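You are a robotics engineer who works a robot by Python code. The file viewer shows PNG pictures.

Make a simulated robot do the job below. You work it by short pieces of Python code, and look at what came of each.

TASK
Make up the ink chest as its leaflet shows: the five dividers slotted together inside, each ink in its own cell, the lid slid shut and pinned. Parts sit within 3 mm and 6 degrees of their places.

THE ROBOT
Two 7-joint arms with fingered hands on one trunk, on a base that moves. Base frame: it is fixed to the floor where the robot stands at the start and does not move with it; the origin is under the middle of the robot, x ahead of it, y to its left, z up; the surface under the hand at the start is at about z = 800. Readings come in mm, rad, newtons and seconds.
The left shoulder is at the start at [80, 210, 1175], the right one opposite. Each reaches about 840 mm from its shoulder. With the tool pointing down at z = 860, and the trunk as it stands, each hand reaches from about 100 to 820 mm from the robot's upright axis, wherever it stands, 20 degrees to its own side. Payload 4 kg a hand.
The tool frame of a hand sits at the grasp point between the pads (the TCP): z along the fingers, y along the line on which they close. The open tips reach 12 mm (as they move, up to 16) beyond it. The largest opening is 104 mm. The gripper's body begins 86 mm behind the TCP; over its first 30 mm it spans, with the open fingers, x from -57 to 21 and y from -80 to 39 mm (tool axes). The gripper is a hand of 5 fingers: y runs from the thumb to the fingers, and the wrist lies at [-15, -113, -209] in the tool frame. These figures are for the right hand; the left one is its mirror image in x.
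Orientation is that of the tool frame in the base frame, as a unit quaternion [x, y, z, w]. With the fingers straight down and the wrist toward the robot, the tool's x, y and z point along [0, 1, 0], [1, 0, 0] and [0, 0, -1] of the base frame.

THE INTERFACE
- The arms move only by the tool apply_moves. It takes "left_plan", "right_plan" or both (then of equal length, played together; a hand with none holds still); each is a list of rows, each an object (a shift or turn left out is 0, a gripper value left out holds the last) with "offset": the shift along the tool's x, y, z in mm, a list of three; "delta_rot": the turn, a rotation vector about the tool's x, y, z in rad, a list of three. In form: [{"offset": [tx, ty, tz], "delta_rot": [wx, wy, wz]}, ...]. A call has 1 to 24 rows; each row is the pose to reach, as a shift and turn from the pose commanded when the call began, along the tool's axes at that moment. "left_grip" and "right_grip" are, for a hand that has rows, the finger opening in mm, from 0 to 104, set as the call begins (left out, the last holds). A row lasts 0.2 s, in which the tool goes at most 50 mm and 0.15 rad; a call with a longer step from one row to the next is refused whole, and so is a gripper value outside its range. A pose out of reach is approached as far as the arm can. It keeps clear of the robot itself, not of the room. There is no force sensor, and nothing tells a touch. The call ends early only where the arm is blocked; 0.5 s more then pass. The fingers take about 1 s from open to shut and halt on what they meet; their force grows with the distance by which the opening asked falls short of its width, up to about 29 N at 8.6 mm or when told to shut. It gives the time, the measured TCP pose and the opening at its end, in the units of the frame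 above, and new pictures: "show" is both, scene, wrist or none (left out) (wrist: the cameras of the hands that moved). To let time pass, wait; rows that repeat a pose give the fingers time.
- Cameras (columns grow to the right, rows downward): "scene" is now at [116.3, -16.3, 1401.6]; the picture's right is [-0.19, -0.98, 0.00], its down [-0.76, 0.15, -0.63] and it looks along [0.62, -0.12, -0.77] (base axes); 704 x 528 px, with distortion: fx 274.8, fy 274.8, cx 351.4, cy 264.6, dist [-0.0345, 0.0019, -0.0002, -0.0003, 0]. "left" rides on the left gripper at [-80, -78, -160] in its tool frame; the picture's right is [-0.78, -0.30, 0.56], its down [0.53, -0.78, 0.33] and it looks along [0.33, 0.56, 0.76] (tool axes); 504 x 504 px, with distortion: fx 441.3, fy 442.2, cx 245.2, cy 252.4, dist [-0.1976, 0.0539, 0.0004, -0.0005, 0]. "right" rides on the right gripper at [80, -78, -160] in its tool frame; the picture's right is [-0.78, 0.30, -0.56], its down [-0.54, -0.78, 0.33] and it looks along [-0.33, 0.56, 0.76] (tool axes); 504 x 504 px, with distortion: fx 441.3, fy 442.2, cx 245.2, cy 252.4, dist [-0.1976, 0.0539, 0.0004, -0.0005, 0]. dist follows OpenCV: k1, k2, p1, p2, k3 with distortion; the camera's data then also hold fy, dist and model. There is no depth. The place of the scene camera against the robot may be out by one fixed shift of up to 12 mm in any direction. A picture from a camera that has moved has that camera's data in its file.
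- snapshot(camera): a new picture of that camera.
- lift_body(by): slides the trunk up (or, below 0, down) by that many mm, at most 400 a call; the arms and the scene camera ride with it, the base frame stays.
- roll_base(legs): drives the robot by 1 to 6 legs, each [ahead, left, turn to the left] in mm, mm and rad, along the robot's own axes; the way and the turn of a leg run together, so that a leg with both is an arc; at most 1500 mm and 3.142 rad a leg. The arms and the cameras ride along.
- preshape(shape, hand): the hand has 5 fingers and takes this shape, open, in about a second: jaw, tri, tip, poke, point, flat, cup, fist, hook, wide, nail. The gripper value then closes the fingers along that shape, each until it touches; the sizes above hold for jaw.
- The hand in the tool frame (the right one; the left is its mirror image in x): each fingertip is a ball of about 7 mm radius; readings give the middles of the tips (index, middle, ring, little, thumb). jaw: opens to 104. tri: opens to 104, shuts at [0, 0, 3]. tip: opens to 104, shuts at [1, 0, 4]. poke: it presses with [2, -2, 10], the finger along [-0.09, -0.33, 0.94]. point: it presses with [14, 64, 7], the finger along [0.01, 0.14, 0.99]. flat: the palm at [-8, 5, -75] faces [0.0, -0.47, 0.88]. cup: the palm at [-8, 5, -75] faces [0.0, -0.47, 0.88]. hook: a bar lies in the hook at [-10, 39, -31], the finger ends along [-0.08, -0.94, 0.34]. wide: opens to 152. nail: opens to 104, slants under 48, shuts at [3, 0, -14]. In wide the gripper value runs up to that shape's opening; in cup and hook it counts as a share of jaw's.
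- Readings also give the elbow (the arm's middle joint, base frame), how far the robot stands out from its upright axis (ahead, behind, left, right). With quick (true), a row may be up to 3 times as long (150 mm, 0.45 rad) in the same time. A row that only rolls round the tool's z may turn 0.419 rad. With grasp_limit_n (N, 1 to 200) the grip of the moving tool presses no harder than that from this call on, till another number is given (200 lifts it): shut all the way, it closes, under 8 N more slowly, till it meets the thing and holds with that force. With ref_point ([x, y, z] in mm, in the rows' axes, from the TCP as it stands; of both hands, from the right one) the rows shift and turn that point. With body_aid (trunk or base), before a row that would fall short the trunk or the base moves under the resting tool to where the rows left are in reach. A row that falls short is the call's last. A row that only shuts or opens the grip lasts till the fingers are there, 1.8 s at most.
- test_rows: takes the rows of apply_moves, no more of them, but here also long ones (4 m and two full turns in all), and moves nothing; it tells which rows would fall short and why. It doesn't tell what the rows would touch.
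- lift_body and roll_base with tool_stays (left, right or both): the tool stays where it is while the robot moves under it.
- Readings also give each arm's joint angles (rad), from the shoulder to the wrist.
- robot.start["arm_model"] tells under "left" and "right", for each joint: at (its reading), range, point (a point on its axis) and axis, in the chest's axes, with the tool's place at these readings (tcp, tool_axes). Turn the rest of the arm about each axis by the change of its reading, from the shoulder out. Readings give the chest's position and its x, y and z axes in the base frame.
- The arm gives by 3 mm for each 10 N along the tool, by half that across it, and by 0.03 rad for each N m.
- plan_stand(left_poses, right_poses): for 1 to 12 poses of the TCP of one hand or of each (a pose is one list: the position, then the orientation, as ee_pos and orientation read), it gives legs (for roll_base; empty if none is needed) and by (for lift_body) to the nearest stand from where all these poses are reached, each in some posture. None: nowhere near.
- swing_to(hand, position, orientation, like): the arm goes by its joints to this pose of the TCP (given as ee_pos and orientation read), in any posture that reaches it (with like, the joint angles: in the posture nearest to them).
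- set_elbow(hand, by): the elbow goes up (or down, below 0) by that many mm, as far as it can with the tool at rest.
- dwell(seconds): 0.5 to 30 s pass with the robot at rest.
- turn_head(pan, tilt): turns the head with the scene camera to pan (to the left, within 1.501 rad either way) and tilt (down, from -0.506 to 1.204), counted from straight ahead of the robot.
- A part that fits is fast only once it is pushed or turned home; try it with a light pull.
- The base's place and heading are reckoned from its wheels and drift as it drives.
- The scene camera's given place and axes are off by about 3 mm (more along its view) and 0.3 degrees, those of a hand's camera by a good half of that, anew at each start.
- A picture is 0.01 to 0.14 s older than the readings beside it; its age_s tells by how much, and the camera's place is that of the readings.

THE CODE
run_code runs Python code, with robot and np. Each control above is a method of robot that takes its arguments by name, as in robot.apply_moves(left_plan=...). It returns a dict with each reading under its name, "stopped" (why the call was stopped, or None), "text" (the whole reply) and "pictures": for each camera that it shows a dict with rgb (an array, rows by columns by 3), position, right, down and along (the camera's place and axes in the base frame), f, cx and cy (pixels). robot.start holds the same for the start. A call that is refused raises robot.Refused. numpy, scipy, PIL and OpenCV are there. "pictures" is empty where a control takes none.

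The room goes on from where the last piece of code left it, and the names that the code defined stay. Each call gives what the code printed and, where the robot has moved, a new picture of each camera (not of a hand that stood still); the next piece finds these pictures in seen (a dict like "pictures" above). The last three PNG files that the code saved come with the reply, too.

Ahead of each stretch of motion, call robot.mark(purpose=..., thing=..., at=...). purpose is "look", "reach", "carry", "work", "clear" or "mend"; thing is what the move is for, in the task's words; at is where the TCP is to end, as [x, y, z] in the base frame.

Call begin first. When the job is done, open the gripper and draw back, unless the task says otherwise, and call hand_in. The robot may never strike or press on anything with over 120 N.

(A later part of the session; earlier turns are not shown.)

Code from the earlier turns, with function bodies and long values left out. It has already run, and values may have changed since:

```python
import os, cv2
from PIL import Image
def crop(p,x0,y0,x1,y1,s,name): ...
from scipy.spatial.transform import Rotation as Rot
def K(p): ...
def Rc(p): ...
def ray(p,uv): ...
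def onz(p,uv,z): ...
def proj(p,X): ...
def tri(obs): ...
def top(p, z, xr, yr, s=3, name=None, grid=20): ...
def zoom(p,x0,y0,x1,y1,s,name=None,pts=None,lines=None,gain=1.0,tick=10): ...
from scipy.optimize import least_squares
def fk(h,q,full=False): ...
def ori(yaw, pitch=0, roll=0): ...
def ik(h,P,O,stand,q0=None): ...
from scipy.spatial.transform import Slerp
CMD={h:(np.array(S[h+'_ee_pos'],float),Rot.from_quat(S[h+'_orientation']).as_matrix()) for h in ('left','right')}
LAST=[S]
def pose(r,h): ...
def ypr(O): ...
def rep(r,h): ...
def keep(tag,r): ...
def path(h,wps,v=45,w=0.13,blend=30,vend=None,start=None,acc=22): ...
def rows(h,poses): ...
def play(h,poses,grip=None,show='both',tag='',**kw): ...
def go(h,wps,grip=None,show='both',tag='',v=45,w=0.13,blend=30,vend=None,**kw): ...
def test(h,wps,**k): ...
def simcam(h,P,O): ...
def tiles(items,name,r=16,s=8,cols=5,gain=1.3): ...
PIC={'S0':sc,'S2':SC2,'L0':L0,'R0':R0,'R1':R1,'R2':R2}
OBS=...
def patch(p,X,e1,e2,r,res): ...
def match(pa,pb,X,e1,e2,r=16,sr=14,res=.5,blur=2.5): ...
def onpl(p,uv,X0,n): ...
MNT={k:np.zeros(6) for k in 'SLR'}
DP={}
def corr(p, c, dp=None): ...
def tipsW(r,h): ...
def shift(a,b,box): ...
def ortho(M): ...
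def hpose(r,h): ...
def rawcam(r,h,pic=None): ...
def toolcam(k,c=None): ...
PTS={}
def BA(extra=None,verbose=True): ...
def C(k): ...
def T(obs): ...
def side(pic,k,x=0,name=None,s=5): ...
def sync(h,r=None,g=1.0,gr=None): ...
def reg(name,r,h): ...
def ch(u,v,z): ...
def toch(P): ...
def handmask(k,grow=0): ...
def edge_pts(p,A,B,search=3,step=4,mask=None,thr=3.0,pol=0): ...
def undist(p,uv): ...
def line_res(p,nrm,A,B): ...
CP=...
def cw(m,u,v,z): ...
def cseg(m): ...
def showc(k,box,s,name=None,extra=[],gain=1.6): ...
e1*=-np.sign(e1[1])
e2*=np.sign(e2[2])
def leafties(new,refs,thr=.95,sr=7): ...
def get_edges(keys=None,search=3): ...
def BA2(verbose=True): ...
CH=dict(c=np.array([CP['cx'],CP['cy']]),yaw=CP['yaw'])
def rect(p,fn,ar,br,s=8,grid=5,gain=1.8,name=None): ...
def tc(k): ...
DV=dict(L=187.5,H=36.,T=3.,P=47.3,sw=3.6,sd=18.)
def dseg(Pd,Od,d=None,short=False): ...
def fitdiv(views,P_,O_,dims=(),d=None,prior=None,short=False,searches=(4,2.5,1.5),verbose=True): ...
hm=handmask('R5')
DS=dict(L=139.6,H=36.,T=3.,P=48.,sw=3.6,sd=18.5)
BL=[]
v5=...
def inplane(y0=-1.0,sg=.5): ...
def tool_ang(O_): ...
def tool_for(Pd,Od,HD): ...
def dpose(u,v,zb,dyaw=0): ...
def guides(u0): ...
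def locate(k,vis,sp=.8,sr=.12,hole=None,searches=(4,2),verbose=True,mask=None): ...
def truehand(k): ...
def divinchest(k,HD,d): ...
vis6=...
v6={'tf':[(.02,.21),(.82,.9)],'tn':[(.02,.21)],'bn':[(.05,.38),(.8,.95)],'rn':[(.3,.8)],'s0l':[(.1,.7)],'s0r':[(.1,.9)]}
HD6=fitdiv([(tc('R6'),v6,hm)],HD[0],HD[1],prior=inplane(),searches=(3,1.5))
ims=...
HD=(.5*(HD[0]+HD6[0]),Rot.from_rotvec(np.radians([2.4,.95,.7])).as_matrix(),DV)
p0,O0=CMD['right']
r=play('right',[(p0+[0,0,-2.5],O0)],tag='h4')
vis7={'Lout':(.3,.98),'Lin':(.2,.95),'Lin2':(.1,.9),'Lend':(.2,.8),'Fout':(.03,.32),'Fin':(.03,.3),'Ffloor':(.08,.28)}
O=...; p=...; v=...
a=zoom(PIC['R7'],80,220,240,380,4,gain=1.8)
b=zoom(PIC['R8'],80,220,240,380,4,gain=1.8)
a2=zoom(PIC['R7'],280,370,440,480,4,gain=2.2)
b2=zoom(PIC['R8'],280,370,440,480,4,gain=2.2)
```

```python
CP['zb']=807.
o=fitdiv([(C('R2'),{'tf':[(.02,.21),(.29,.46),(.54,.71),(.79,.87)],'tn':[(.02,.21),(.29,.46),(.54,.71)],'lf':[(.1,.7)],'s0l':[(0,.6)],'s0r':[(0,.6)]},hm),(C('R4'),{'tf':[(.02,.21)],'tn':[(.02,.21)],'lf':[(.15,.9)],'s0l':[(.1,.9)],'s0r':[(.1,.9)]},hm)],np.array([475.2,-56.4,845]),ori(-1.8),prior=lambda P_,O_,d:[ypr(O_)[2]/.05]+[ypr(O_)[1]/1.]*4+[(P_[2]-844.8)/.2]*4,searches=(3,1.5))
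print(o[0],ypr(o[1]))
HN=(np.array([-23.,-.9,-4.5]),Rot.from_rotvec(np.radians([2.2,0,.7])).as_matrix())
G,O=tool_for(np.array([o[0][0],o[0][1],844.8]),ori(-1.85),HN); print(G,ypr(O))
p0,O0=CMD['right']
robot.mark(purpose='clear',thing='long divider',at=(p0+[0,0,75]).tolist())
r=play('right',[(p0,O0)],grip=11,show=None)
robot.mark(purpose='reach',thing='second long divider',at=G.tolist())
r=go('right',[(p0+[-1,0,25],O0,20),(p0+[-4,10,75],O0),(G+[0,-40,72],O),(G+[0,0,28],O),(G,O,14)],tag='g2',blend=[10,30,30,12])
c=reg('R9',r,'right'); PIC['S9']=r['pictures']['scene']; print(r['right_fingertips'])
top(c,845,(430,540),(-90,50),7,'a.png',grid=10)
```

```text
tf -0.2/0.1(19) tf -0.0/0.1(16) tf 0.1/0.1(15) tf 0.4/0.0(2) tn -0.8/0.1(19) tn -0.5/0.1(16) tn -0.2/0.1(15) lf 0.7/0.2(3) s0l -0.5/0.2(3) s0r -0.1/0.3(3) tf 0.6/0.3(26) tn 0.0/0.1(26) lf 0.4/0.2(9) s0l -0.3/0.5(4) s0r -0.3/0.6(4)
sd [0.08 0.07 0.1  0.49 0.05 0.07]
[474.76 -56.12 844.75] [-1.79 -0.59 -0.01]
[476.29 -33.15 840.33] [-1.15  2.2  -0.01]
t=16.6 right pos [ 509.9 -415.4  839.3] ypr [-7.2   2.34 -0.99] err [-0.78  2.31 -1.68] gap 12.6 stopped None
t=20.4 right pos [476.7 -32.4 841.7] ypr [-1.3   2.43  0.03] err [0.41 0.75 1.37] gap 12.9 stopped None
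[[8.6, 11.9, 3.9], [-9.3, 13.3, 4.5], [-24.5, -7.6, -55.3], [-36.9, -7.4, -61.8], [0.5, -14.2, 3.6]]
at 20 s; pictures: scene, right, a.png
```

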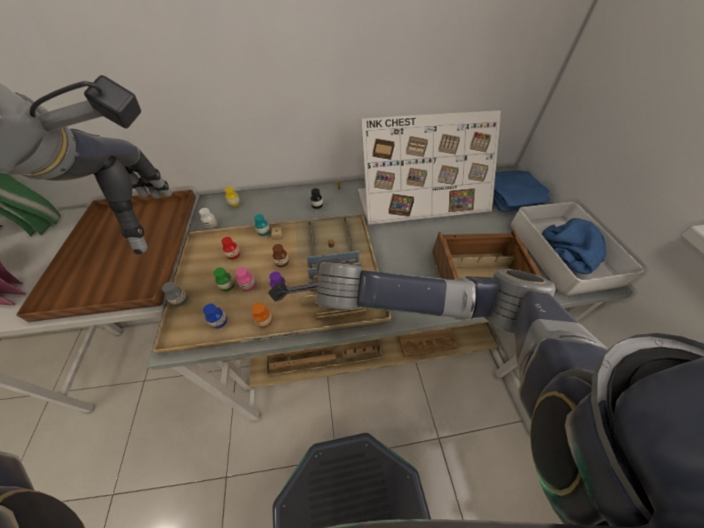

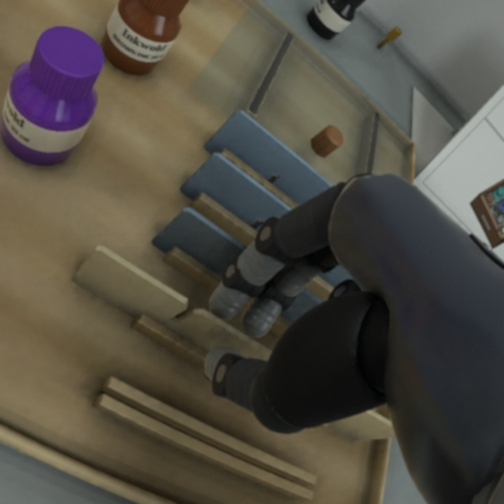

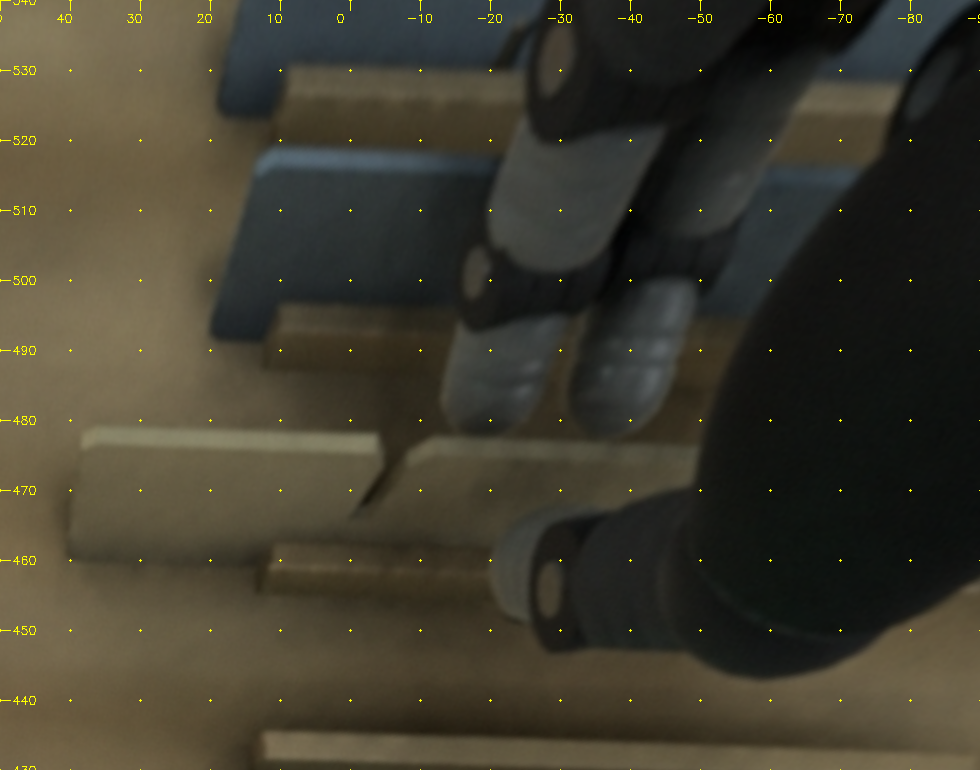

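```python
r=play('right',[CMD['right']],grip=0,show=None)
HD=(np.array([-23.,-.9,-3.4]),Rot.from_rotvec(np.radians([2.3,.5,.7])).as_matrix(),DV)
p0,O0=CMD['right']; UN=-21.8
robot.mark(purpose='carry',thing='second long divider',at=dpose(UN,0,807)[0].tolist())
pA,OA=dpose(UN,0,895,9)
r=go('right',[(p0+[0,0,35],O0,20),(p0+[0,-30,100],O0),(pA+[0,35,10],OA),(pA,OA)],tag='h5',blend=[15,35,15])
c=reg('R10',r,'right'); PIC['S10']=r['pictures']['scene']; print(r['right_fingertips'])
visN={'Lout':(.1,.98),'Lin':(.55,.98),'Lin2':(.1,.9),'Lend':(.2,.8),'Fout':(.03,.5),'Fin':(.03,.45),'Rin':(.05,.3),'Rout':(.05,.25),'Bin':(.1,.6)}
p,O=locate('R10',visN); print(p,ypr(O))
HD=fitdiv([(tc('R10'),v5,hm)],HD[0],HD[1],prior=inplane(),searches=(5,3,1.5)); print(HD[0],tool_ang(HD[1])); divinchest('R10',HD,DV)
showc('R10',(0,100,440,504),2.8,'a.png',extra=[([p+O@a for a in v],(0,255,0)) for v in dseg(*HD).values()]+guides(UN))
```

```text
t=21.5 right pos [476.8 -32.5 841.6] ypr [-1.3   2.43  0.03] err [0.51 0.65 1.27] gap 0.5 stopped None
t=25.3 right pos [ 459.8 -409.3  930.2] ypr [ 1.47  2.26 -0.68] err [ 0.19  1.11 -1.23] gap 0.2 stopped None
[[8.0, 3.8, 4.2], [-10.1, 3.7, 2.5], [-25.8, -5.3, -66.0], [-37.3, -5.8, -70.5], [0.2, -7.6, 2.4]]
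R10 dp [-0.13  1.54 -1.65  0.12 -0.05 -0.31] Lout -0.7/0.6 Lin 1.0/0.8 Lin2 0.6/0.4 Lend 0.1/0.0 Fout 0.2/0.1 Fin 0.2/0.1 Rin -0.1/0.1 Rout 0.1/0.0 Bin -0.1/0.3
[ 457.96 -409.35  930.88] [ 1.79  2.19 -0.78]
tf 0.3/0.1(29) tf -0.0/0.0(4) tn -0.4/0.1(29) bn -0.0/0.1(46) bn -0.0/0.1(14) lf 0.1/0.1(11) rn -0.0/0.1(8) s0l -0.2/0.1(3) s0r 0.2/0.1(4)
sd [0.09 0.15 0.29 0.17 0.14 0.07]
[-23.69  -0.78  -4.42] [ 5.95 -1.07  1.05]
   bottom + [-40.09  91.36 892.64]
   bottom - [-11.31 -94.33 898.76]
   top + [-37.72  93.04 932.54]
   top - [ -8.94 -92.65 938.65]
at 25 s; pictures: scene, right, a.png
```

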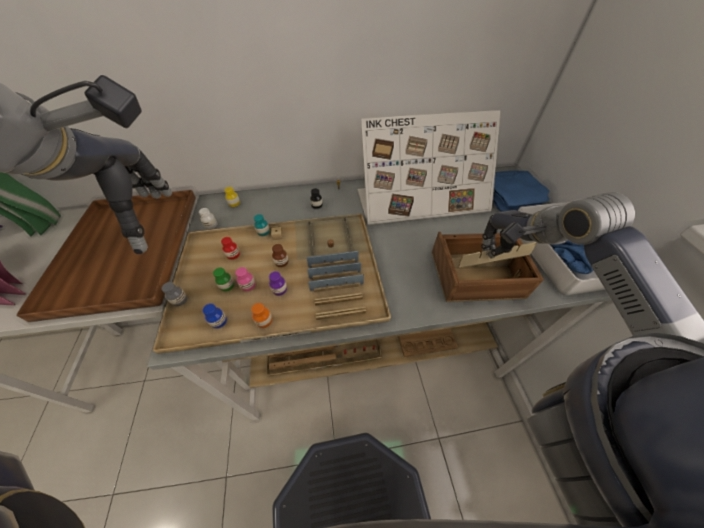

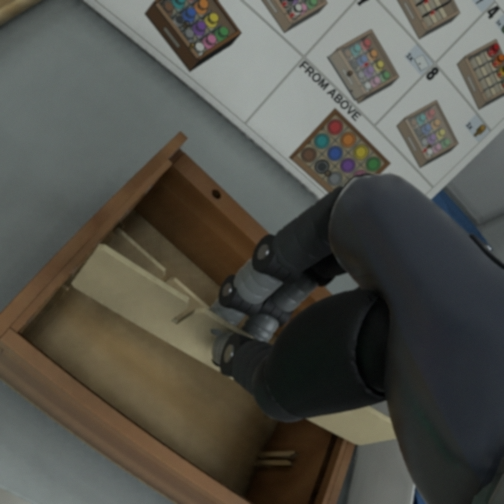

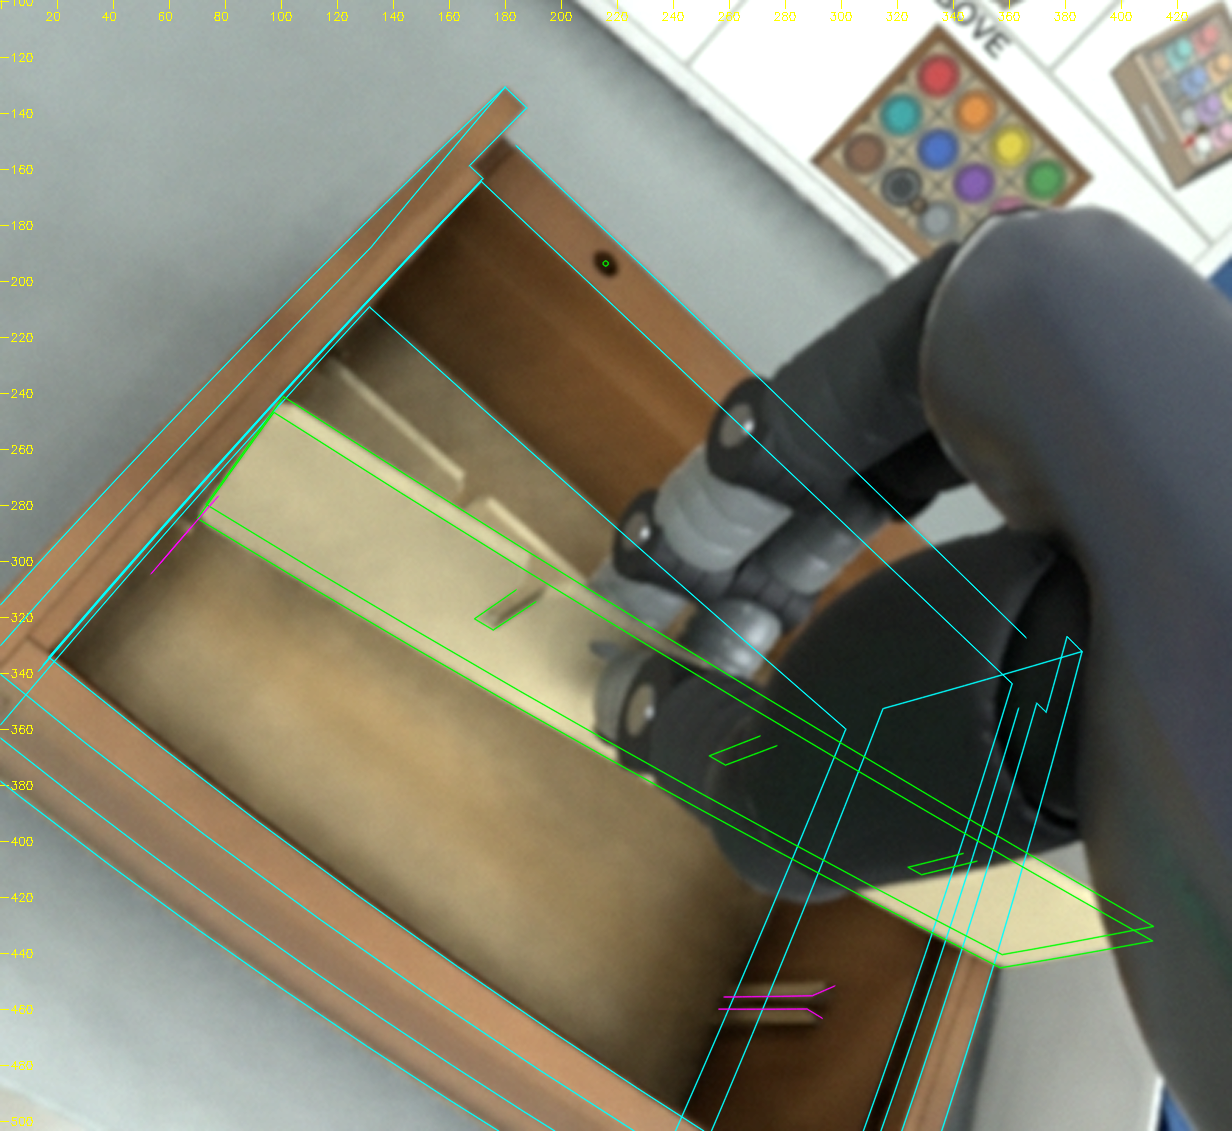

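```python
def ecc(a,b,box,mode=cv2.MOTION_TRANSLATION):
    x0,y0,x1,y1=box; A=a['rgb'].mean(2).astype(np.float32); B=b['rgb'].mean(2).astype(np.float32)
    W_=np.array([[1,0,x0],[0,1,y0]],np.float32)
    cc,W_=cv2.findTransformECC(A[y0:y1,x0:x1],B,W_,mode,(3,100,1e-6),None,3)
    return np.array([W_[0,2]-x0,W_[1,2]-y0]),round(cc,3)
for k in ('S1','S5','S6','S8','S9','S10'):
    out=[]
    for box in [(365,118,440,165),(428,228,446,260),(440,286,470,306)]:
        try: out.append(ecc(PIC['S0'],PIC[k],box))
        except Exception as e: out.append(None)
    print(k,out)
```

```text
S1 [(array([ 2.33, -1.61], dtype=float32), 0.314), (array([-0.27,  0.68], dtype=float32), 0.973), (array([-0.66,  0.19], dtype=float32), 0.969)]
S5 [(array([-0.21,  0.13], dtype=float32), 0.995), (array([-0.19,  0.33], dtype=float32), 0.982), (array([0.11, 0.11], dtype=float32), 0.989)]
S6 [(array([-0.27,  0.28], dtype=float32), 0.993), (array([-0.23,  0.39], dtype=float32), 0.985), (array([0.02, 0.21], dtype=float32), 0.986)]
S8 [(array([-0.15,  0.15], dtype=float32), 0.996), (array([-0.32,  0.46], dtype=float32), 0.99), (array([0.11, 0.08], dtype=float32), 0.976)]
S9 [(array([0.28, 0.  ], dtype=float32), 0.995), (array([-0.12, -0.24], dtype=float32), 0.992), None]
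S10 [(array([-0.16, -0.05], dtype=float32), 0.996), (array([-0.26, -0.55], dtype=float32), 0.987), (array([-0.55, -1.09], dtype=float32), 0.978)]
at 25 s; pictures: none, as the robot has not moved
```

```python
def leafobs(k,thr=.96):
    out=[]; cn=C(k); hm_=handmask(k)
    for n,X in PTS.items():
        if not n.startswith('leaf') or n=='leafBL': continue
        u=proj(cn,X)
        if not(10<u[0]<cn['rgb'].shape[1]-10 and 10<u[1]<cn['rgb'].shape[0]-10): continue
        refs=[q for q in ('R5','R0','R1') if q in OBS[n]]
        if not refs: continue
        m=match(C(refs[0]),cn,X,e1,e2,r=14,sr=6,blur=3)
        if m and m[1]>thr: out.append((X,m[0]))
    return out
def refit(k,vis,sp=.6,sr=.1,searches=(4,2),hole=None,useleaf=True,mask=None,sc_=(5,5,3)):
    lo=leafobs(k) if useleaf else []; x=np.zeros(9); hm_=handmask(k) if mask is None else mask; c0=np.array([CP['cx'],CP['cy'],CP['yaw']])
    un=lambda x:(corr(PIC[k],MNT[k[0]],x[:6]),{**CP,**dict(zip(('cx','cy','yaw'),c0+x[6:]))})
    for se in searches:
        c_,cp=un(x); s=cseg(cp); E=[]
        for n,(a,b) in vis.items():
            A,B=s[n]; e=edge_pts(c_,A+a*(B-A),A+b*(B-A),search=se,step=5,mask=hm_,thr=1.5)
            if len(e): E.append((n,undist(c_,e)))
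        def f(x,parts=False):
            c_,cp=un(x); s=cseg(cp); R_=[line_res(c_,nr,*s[n]) for n,nr in E]
            if parts: return R_
            R_=[r_/.4*min(1,np.sqrt(2.5/len(r_))) for r_ in R_]
            if lo: R_.append(((proj(c_,[a for a,b in lo])-[b for a,b in lo])/.6).ravel()*min(1,np.sqrt(4/len(lo))))
            R_=[np.sign(e)*np.sqrt(2*(np.sqrt(1+e*e)-1)) for e in R_]
            if hole is not None: R_.append((proj(c_,cw(cp,cp['hu'],cp['hv'],cp['zf']))-hole)/.5)
            return np.concatenate(R_+[x/np.r_[[sp]*3,[sr]*3,sc_]])
        x=least_squares(f,x).x
    DP[k]=x[:6]; print(k,'leaf',len(lo),'dp',x[:6],'chest moved',x[6:],' '.join('%s %.1f/%.1f'%(E[i][0],np.median(r_),r_.std()) for i,r_ in enumerate(f(x,True))))
    CP.update(un(x)[1]); CH.update(c=np.array([CP['cx'],CP['cy']]),yaw=CP['yaw']); return truehand(k)
DP.pop('R10')
p,O=refit('R10',visN,hole=(216,193.6)); print(p,ypr(O),PIC['R10']['hand'][0],CMD['right'][0],CH); divinchest('R10',HD,DV)
ims=[rect(C('R10'),lambda a,b:ch(a,-91,b),(-60,10),(880,800),8,gain=2.2),rect(C('R10'),lambda a,b:ch(b,-a,847),(-100,-20),(40,-40),8,gain=2.2)]
Image.fromarray(np.hstack(ims)).save('a.png')
zoom(C('S10'),435,215,555,290,10,'b.png',lines=[[p+O@a for a in v] for v in dseg(*HD).values()],gain=1.6)
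```

```text
R10 leaf 12 dp [ 0.35  0.07 -0.48  0.01  0.03  0.06] chest moved [ 1.42  0.03 -0.67] Lout -0.6/0.4 Lin 0.8/0.8 Lin2 0.3/0.4 Lend -0.0/0.0 Fout 0.2/0.1 Fin 0.2/0.1 Rin -0.0/0.1 Rout 0.1/0.1 Bin -0.1/0.1
[ 459.62 -409.49  930.78] [ 1.42  2.28 -0.65] [ 459.8 -409.3  930.2] [ 459.61 -410.41  931.43] {'c': array([ 482.22, -436.43]), 'yaw': np.float64(-8.754660164879102)}
   bottom + [-40.41  90.93 892.69]
   bottom - [-10.66 -94.61 898.39]
   top + [-38.09  92.53 932.59]
   top - [ -8.34 -93.01 938.29]
at 25 s; pictures: a.png, b.png
```

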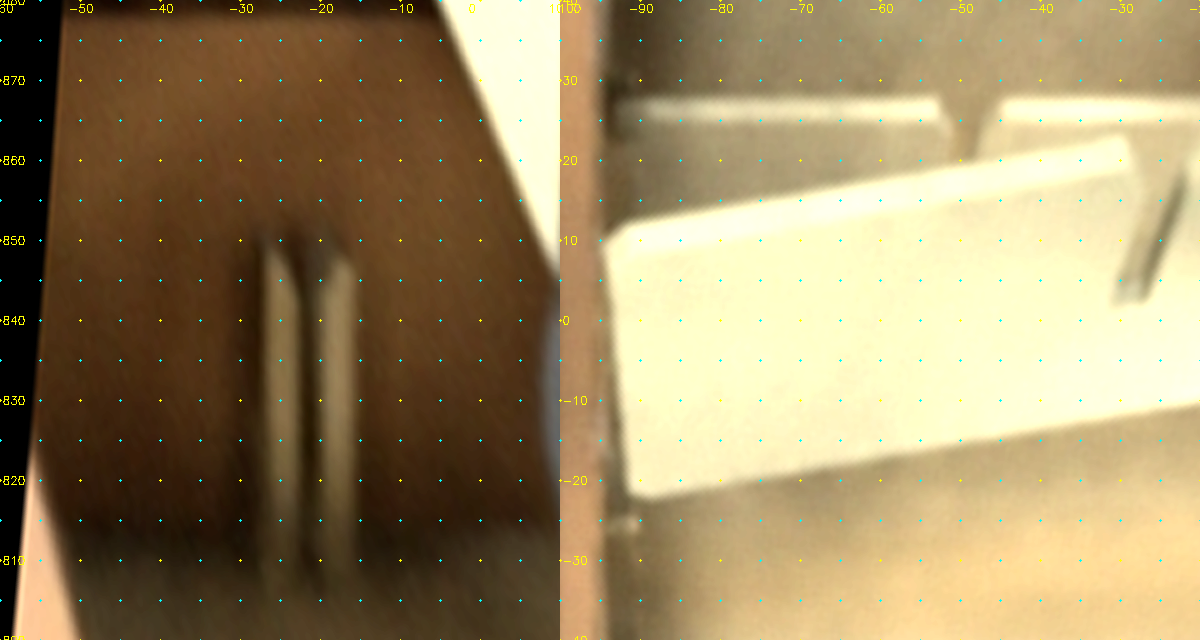

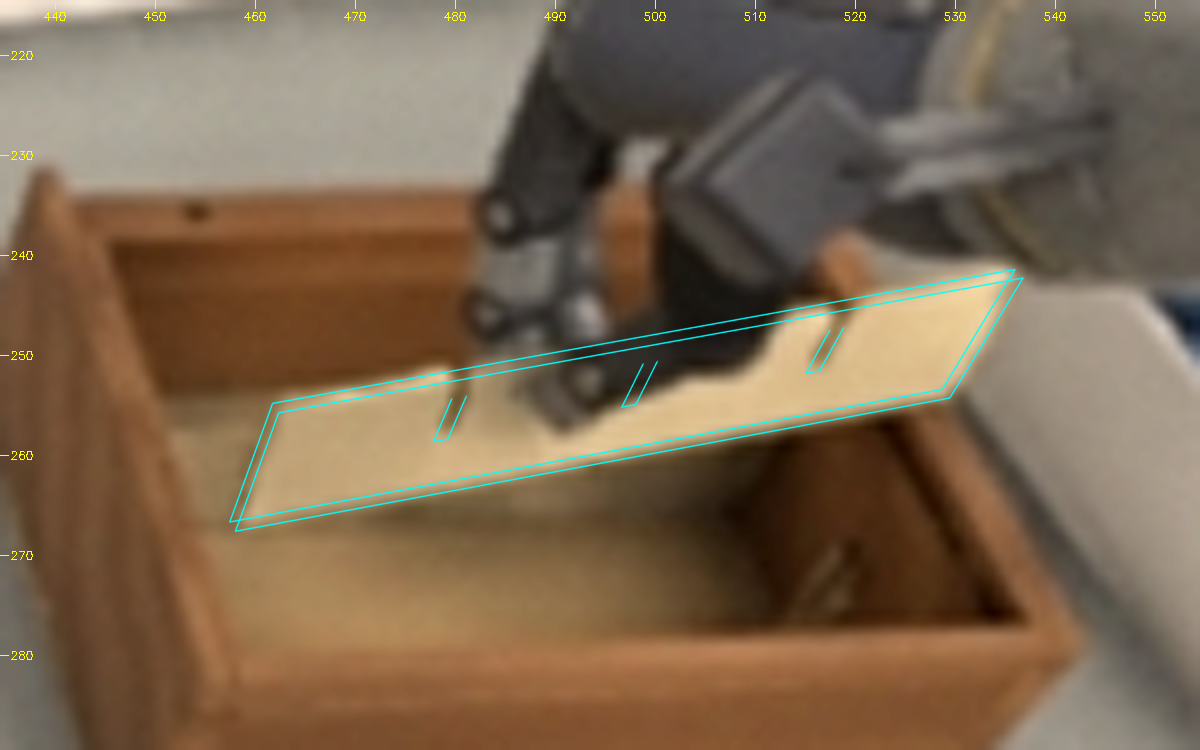

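```python
UN=-21.5
def resync(h,k,g=.6):
    p,O=truehand(k); p0,O0=CMD[h]; CMD[h]=(p0+g*(p-p0),O0@Rot.from_rotvec(g*Rot.from_matrix(O0.T@O).as_rotvec()).as_matrix())
resync('right','R10')
HD=(HD[0],Rot.from_rotvec(np.radians([5.9,-.9,1.0])).as_matrix(),DV)
robot.mark(purpose='work',thing='second long divider',at=dpose(UN,0,806)[0].tolist())
r=go('right',[dpose(UN,0,889,9),dpose(UN,0,869,9)+(14,),dpose(UN,0,855,0)+(8,),dpose(UN,0,842)+(7,),dpose(UN,0,805.5)+(11,)],tag='h6',blend=[4,4,2,2],w=.08,vend=4)
c=reg('R11',r,'right'); PIC['S11']=r['pictures']['scene']; print(r['right_fingertips'])
vis11={'Lout':(.1,.9),'Lin':(.2,.95),'Lin2':(.1,.9),'Lend':(.2,.8),'Fout':(.03,.5),'Fin':(.03,.45),'Bin':(.1,.6)}
p,O=refit('R11',vis11)
o=fitdiv([(tc('R11'),v,hm)],HD[0],HD[1],prior=lambda P_,O_,d:inplane()(P_,O_,d)+list((tool_ang(O_)-tool_ang(HD[1]))/1.),searches=(3,1.5),verbose=False); print(o[0],tool_ang(o[1])); divinchest('R11',o,DV)
showc('R11',(0,20,480,504),2.5,'a.png',extra=[([p+O@a for a in v_],(0,255,0)) for v_ in dseg(*o).values()]+guides(UN),gain=1.8)
```

```text
t=28.1 right pos [ 464.1 -409.7  842.4] ypr [-7.44  5.87  0.95] err [-1.28  0.09  0.87] gap 0.2 stopped None
[[8.0, 3.8, 4.2], [-10.1, 3.7, 2.5], [-24.8, -4.2, -66.5], [-37.3, -5.8, -70.5], [0.0, -6.0, 2.1]]
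R11 leaf 7 dp [-0.2  -0.29 -0.14  0.06  0.   -0.05] chest moved [-1.21  0.42  0.11] Lout -0.2/0.1 Lin 0.4/0.1 Lin2 -0.3/0.3 Lend 0.4/0.0 Fout 0.2/0.1 Fin 0.3/0.1 Bin 0.1/0.7
[-23.44  -0.44  -4.37] [ 6.17 -0.46  0.92]
   bottom + [-21.66  94.72 807.33]
   bottom - [-20.32 -93.26 805.7 ]
   top + [-21.42  94.38 847.33]
   top - [-20.09 -93.61 845.7 ]
at 28 s; pictures: scene, right, a.png
```

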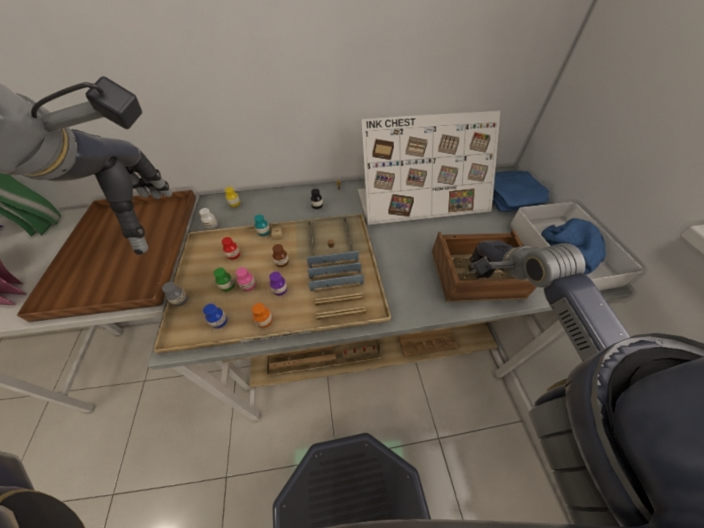

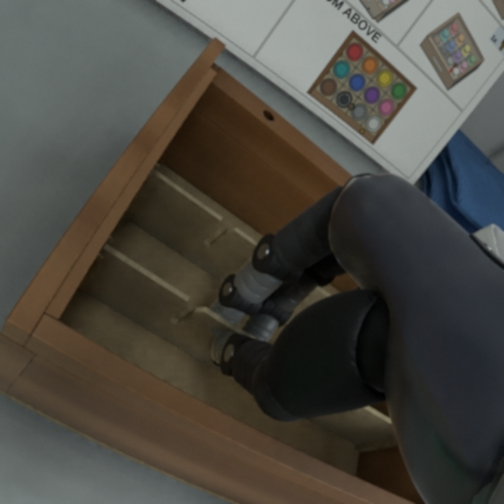

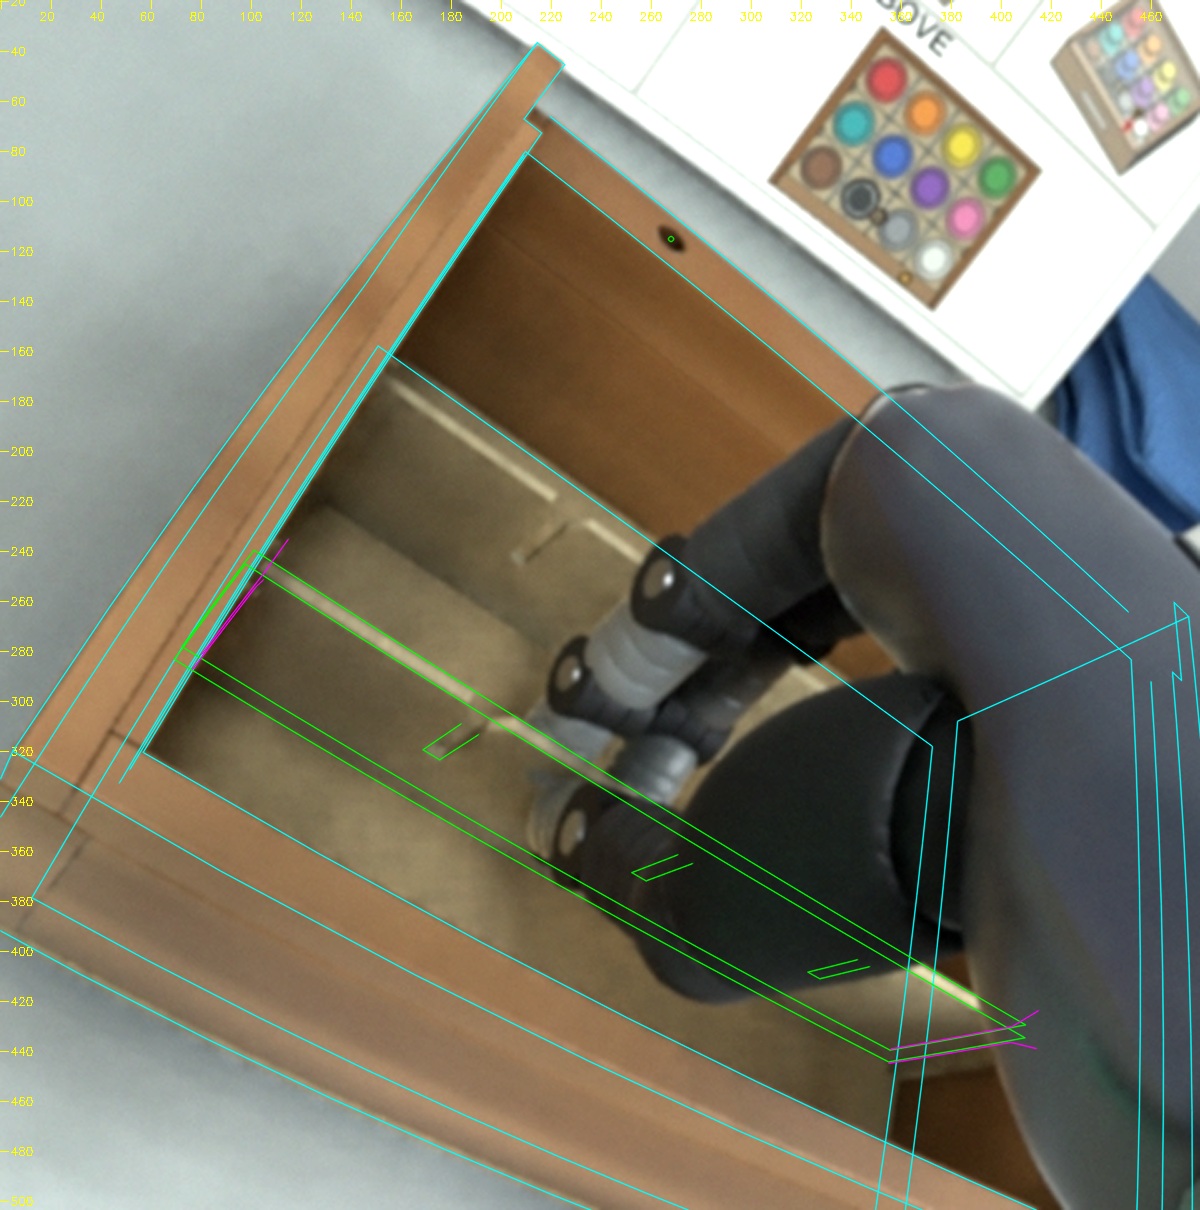

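```python
for yw in (81.4,-98.6):
    for vv in (48,-48):
        print(yw,vv,end=' '); test('right',[(CMD['right'][0]+[0,0,90],CMD['right'][1]),(ch(2,vv,930),ori(yw,4)),(ch(2,vv,842),ori(yw,4))])
        q,e,m=ik('right',ch(2,vv,842),ori(yw,4),(3,0,0,1176),LAST[0]['right_joint angles']); print('   ',q,e,m)
```

```text
81.4 48 18 rows; every row is in reach
right fingertips at the last pose, as now bent (base frame): [[483.0, -383.0, 838.0], [500.0, -386.0, 839.0], [514.0, -401.0, 907.0], [525.0, -405.0, 911.0], [489.0, -394.0, 839.0]]
    [ 1.09  1.19 -1.36  0.87  1.86 -1.56 -1.69] 0.009135170151705558 0.44401859650381503
81.4 -48 18 rows; every row is in reach
right fingertips at the last pose, as now bent (base frame): [[469.0, -478.0, 838.0], [486.0, -481.0, 839.0], [499.0, -496.0, 907.0], [511.0, -500.0, 911.0], [475.0, -489.0, 839.0]]
    [ 1.01  1.26 -1.26  0.43  1.81 -1.74 -2.01] 0.009322577528234491 0.26998243844246184
-98.6 48 18 rows; every row is in reach
right fingertips at the last pose, as now bent (base frame): [[497.0, -394.0, 838.0], [479.0, -391.0, 839.0], [467.0, -377.0, 908.0], [455.0, -373.0, 911.0], [491.0, -383.0, 840.0]]
    [ 0.07  0.57  0.08  1.37 -0.8  -1.85  1.32] 0.014664306750273743 0.15509967380733025
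-98.6 -48 18 rows; every row is in reach
right fingertips at the last pose, as now bent (base frame): [[483.0, -489.0, 838.0], [465.0, -486.0, 839.0], [452.0, -472.0, 907.0], [441.0, -468.0, 911.0], [477.0, -478.0, 839.0]]
    [ 0.45  0.6  -0.15  1.34 -0.63 -1.75  1.23] 0.008298099387023888 0.254046243459612
at 28 s; pictures: scene
```

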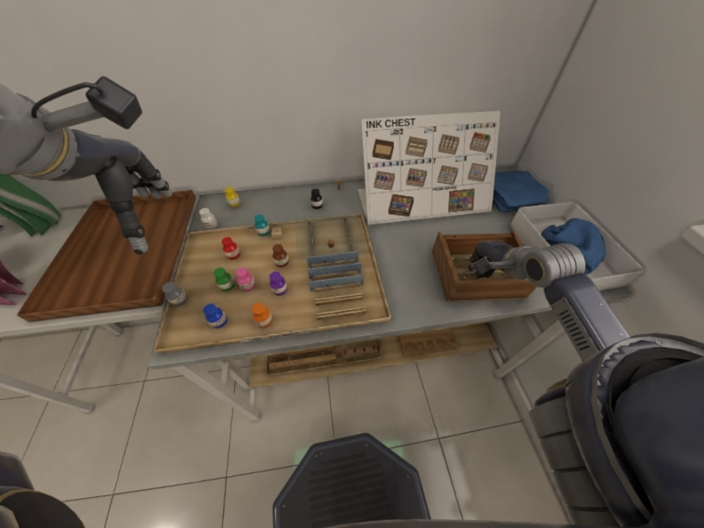

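```python
resync('right','R11',0.0)
HN=(np.array([0.,-.8,-4.5]),Rot.from_rotvec(np.radians([4.0,0,.8])).as_matrix())
def pick_short(i):
    return tool_for(np.array([BL[i][0][0],BL[i][0][1],844.7]),ori(-1.82),HN)
G,O=pick_short(0); print(G,ypr(O))
p0,O0=CMD['right']
robot.mark(purpose='clear',thing='second long divider',at=(p0+[0,0,75]).tolist())
r=play('right',[(p0,O0)],grip=10,show=None)
robot.mark(purpose='reach',thing='first short divider',at=G.tolist())
r=go('right',[(p0+[0,0,25],O0,20),(p0+[2,10,75],O0),(G+[0,-40,72],O),(G+[0,0,28],O),(G+[0,0,-.7],O,14)],tag='g3',blend=[10,30,30,12])
c=reg('R12',r,'right'); PIC['S12']=r['pictures']['scene']; print(r['right_fingertips'])
top(c,845,(470,580),(-110,30),7,'a.png',grid=10)
```

```text
[516.16 -57.78 840.27] [-1.02  4.   -0.03]
t=29.4 right pos [ 465.4 -410.7  841.1] ypr [-7.52  5.62  1.02] err [ 0.02 -0.91 -0.43] gap 9.6 stopped None
t=33.2 right pos [515.8 -56.4 841.8] ypr [-0.9   4.13  0.28] err [-0.36  1.38  2.23] gap 9.3 stopped None
[[9.2, 11.4, 3.8], [-8.5, 11.7, 4.6], [-25.1, -7.2, -54.8], [-35.8, -7.5, -62.5], [0.0, -12.6, 3.1]]
at 33 s; pictures: scene, right, a.png
```

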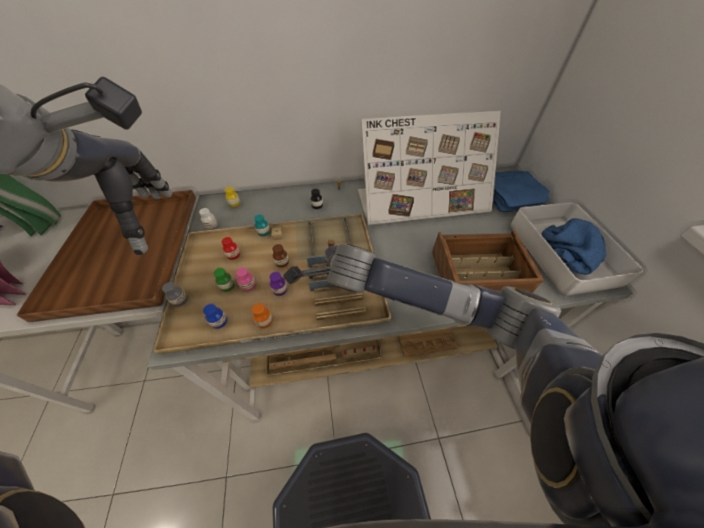

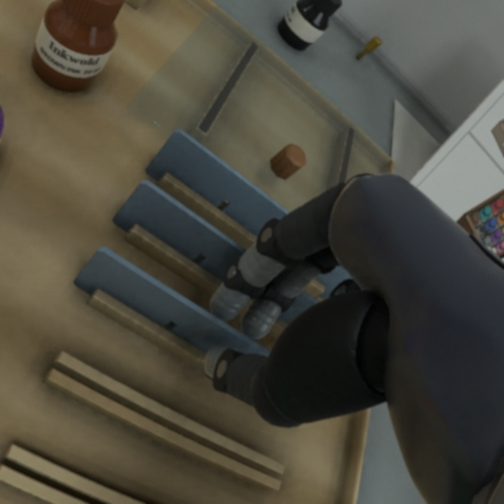

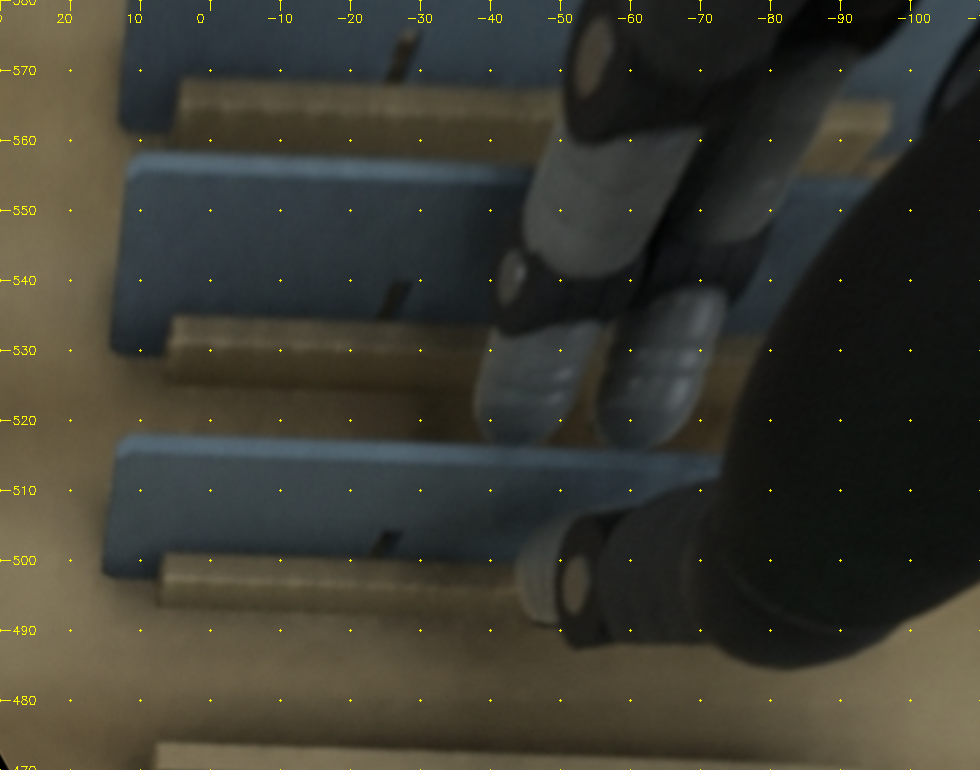

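```python
sync('right',g=.7)
r=play('right',[CMD['right']],grip=0,show=None)
HD=(np.array([-1.,-.8,-3.2]),Rot.from_rotvec(np.radians([5,0,.8])).as_matrix(),DS)
UC=2.3
def spose(v,zb,dyaw=0,u=None): return tool_for(ch(UC if u is None else u,v,zb+40),ori(CH['yaw']+90+dyaw),HD)
def carry_short(v):
    p0,O0=CMD['right']; pA,OA=spose(v,895,-12)
    robot.mark(purpose='carry',thing='short divider',at=spose(v,807)[0].tolist())
    sl=Slerp([0,1],Rot.from_matrix([O0,OA]))
    return go('right',[(p0+[0,0,35],O0,20),(p0+[-3,-30,100],sl(.04).as_matrix()),(pA+[0,30,10],sl(.95).as_matrix()),(pA,OA)],tag='h',blend=[15,35,15],w=.14)
r=carry_short(-48)
c=reg('R13',r,'right'); PIC['S13']=r['pictures']['scene']; print(r['right_fingertips'])
p,O=truehand('R13')
showc('R13',(0,0,504,504),2.4,'a.png',extra=[([p+O@a for a in v_],(0,255,0)) for v_ in dseg(*HD,True).values()])
```

```text
t=34.1 right pos [516.6 -56.8 841.2] ypr [-0.74  3.89  0.19] err [0.69 0.01 0.07] gap 0.3 stopped None
t=37.8 right pos [ 475.8 -482.   930.3] ypr [70.06  4.88  0.04] err [ 0.31  0.47 -1.58] gap 0.3 stopped None
[[8.0, 6.5, 5.2], [-8.2, 6.2, 3.6], [-25.2, -5.3, -65.4], [-36.7, -5.2, -70.8], [1.1, -5.3, 1.8]]
at 38 s; pictures: scene, right, a.png
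```

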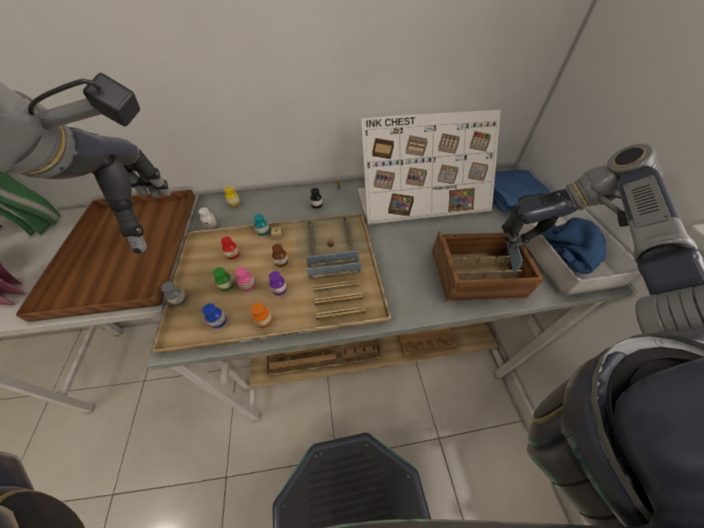

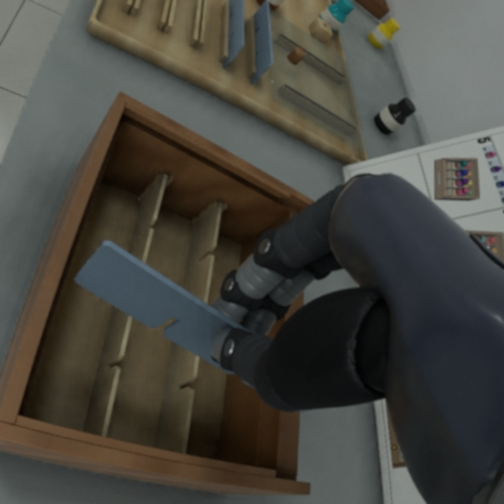

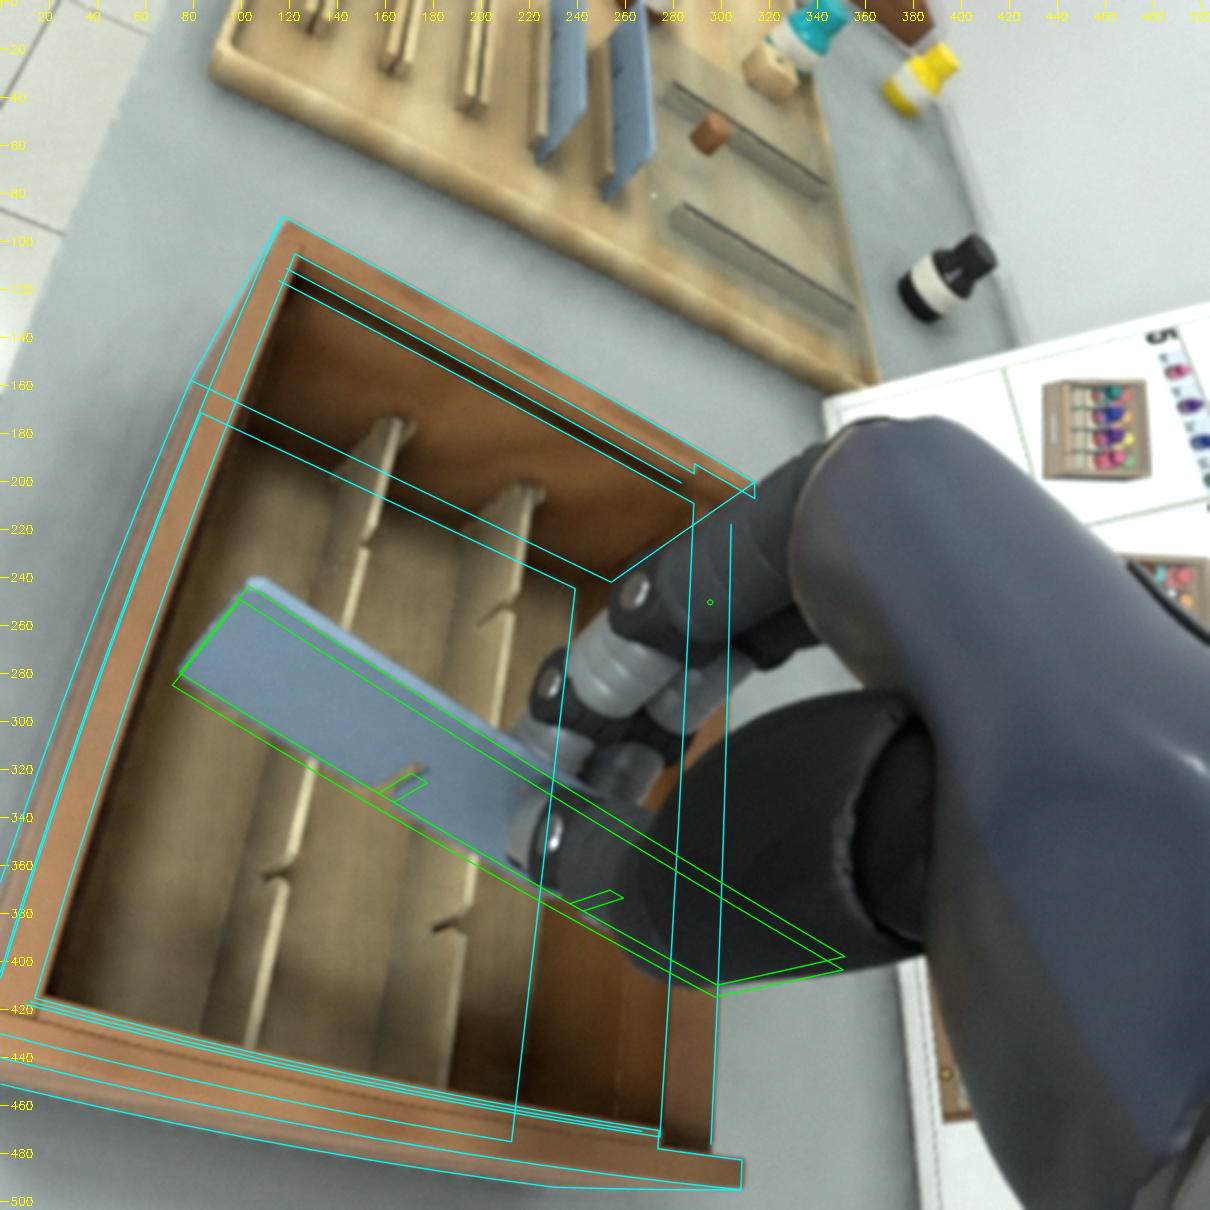

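```python
vis13={'Lout':(.05,.85),'Lin':(.05,.9),'Lslot':(.1,.85),'Bin':(.05,.95),'Bout':(.05,.6),'Rin':(.05,.95),'Rin2':(.1,.9),'Rend':(.2,.8),'Fout':(.88,.98),'Fin':(.85,.98)}
p,O=refit('R13',vis13); print(p,ypr(O),CH)
vs={'tf':[(.03,.38)],'tn':[(.03,.38)],'bn':[(.03,.28),(.38,.5)],'lf':[(.15,.9)],'s0l':[(.2,.9)],'s0r':[(.1,.9)]}
def y0(r,h='right'):
    t=np.array(r[h+'_fingertips']); return .25*(t[0,1]+t[1,1])+.5*t[4,1]
POL={'tf':1,'tn':-1,'bn':-1}
def fit_short(k,r,init):
    o=fitdiv([(tc(k),vs,hm)],init[0],init[1],d=DS,short=True,prior=inplane(y0(r),.3),searches=(6,3,1.5)); print(y0(r),o[0],tool_ang(o[1])); return o
HD=fit_short('R13',r,(np.array([-1.5,.8,-3.2]),HD[1])); divinchest('R13',HD,DS)
zoom(tc('R13'),60,230,280,410,5.5,'a.png',lines=[list(v_) for v_ in dseg(*HD,True).values()],gain=1.6,tick=20)
rect(C('R13'),lambda a,b:ch(b,-a,847),(-100,100),(60,-60),6,gain=2.2,name='b.png')
```

```text
R13 leaf 1 dp [ 0.03 -0.09 -0.08  0.07  0.06  0.  ] chest moved [1.13 0.73 0.07] Lout 0.2/0.1 Lin 0.0/0.1 Lslot -0.1/0.1 Bin -0.8/0.2 Bout 1.0/0.7 Rin -0.2/0.2 Rin2 0.3/0.3 Rend -0.2/0.0 Fout 0.3/0.1 Fin -0.1/0.1
[ 475.89 -481.74  930.58] [70.08  4.97 -0.03] {'c': array([ 482.14, -435.28]), 'yaw': np.float64(-8.575917643204479)}
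tf 0.5/0.2(35) tn -0.4/0.1(36) bn 0.0/0.3(23) bn 0.0/0.5(8) lf 0.1/0.2(12) s0l -0.2/0.0(3) s0r 0.1/0.0(4)
sd [0.17 0.2  0.4  0.19 0.48 0.32]
0.5249999999999999 [-0.59  1.28 -4.34] [5.88 0.84 0.62]
   bottom + [-67.68 -32.13 896.03]
   bottom - [ 69.28 -61.1  894.01]
   top + [-66.98 -31.63 936.02]
   top - [ 69.97 -60.59 934.  ]
at 38 s; pictures: a.png, b.png
```

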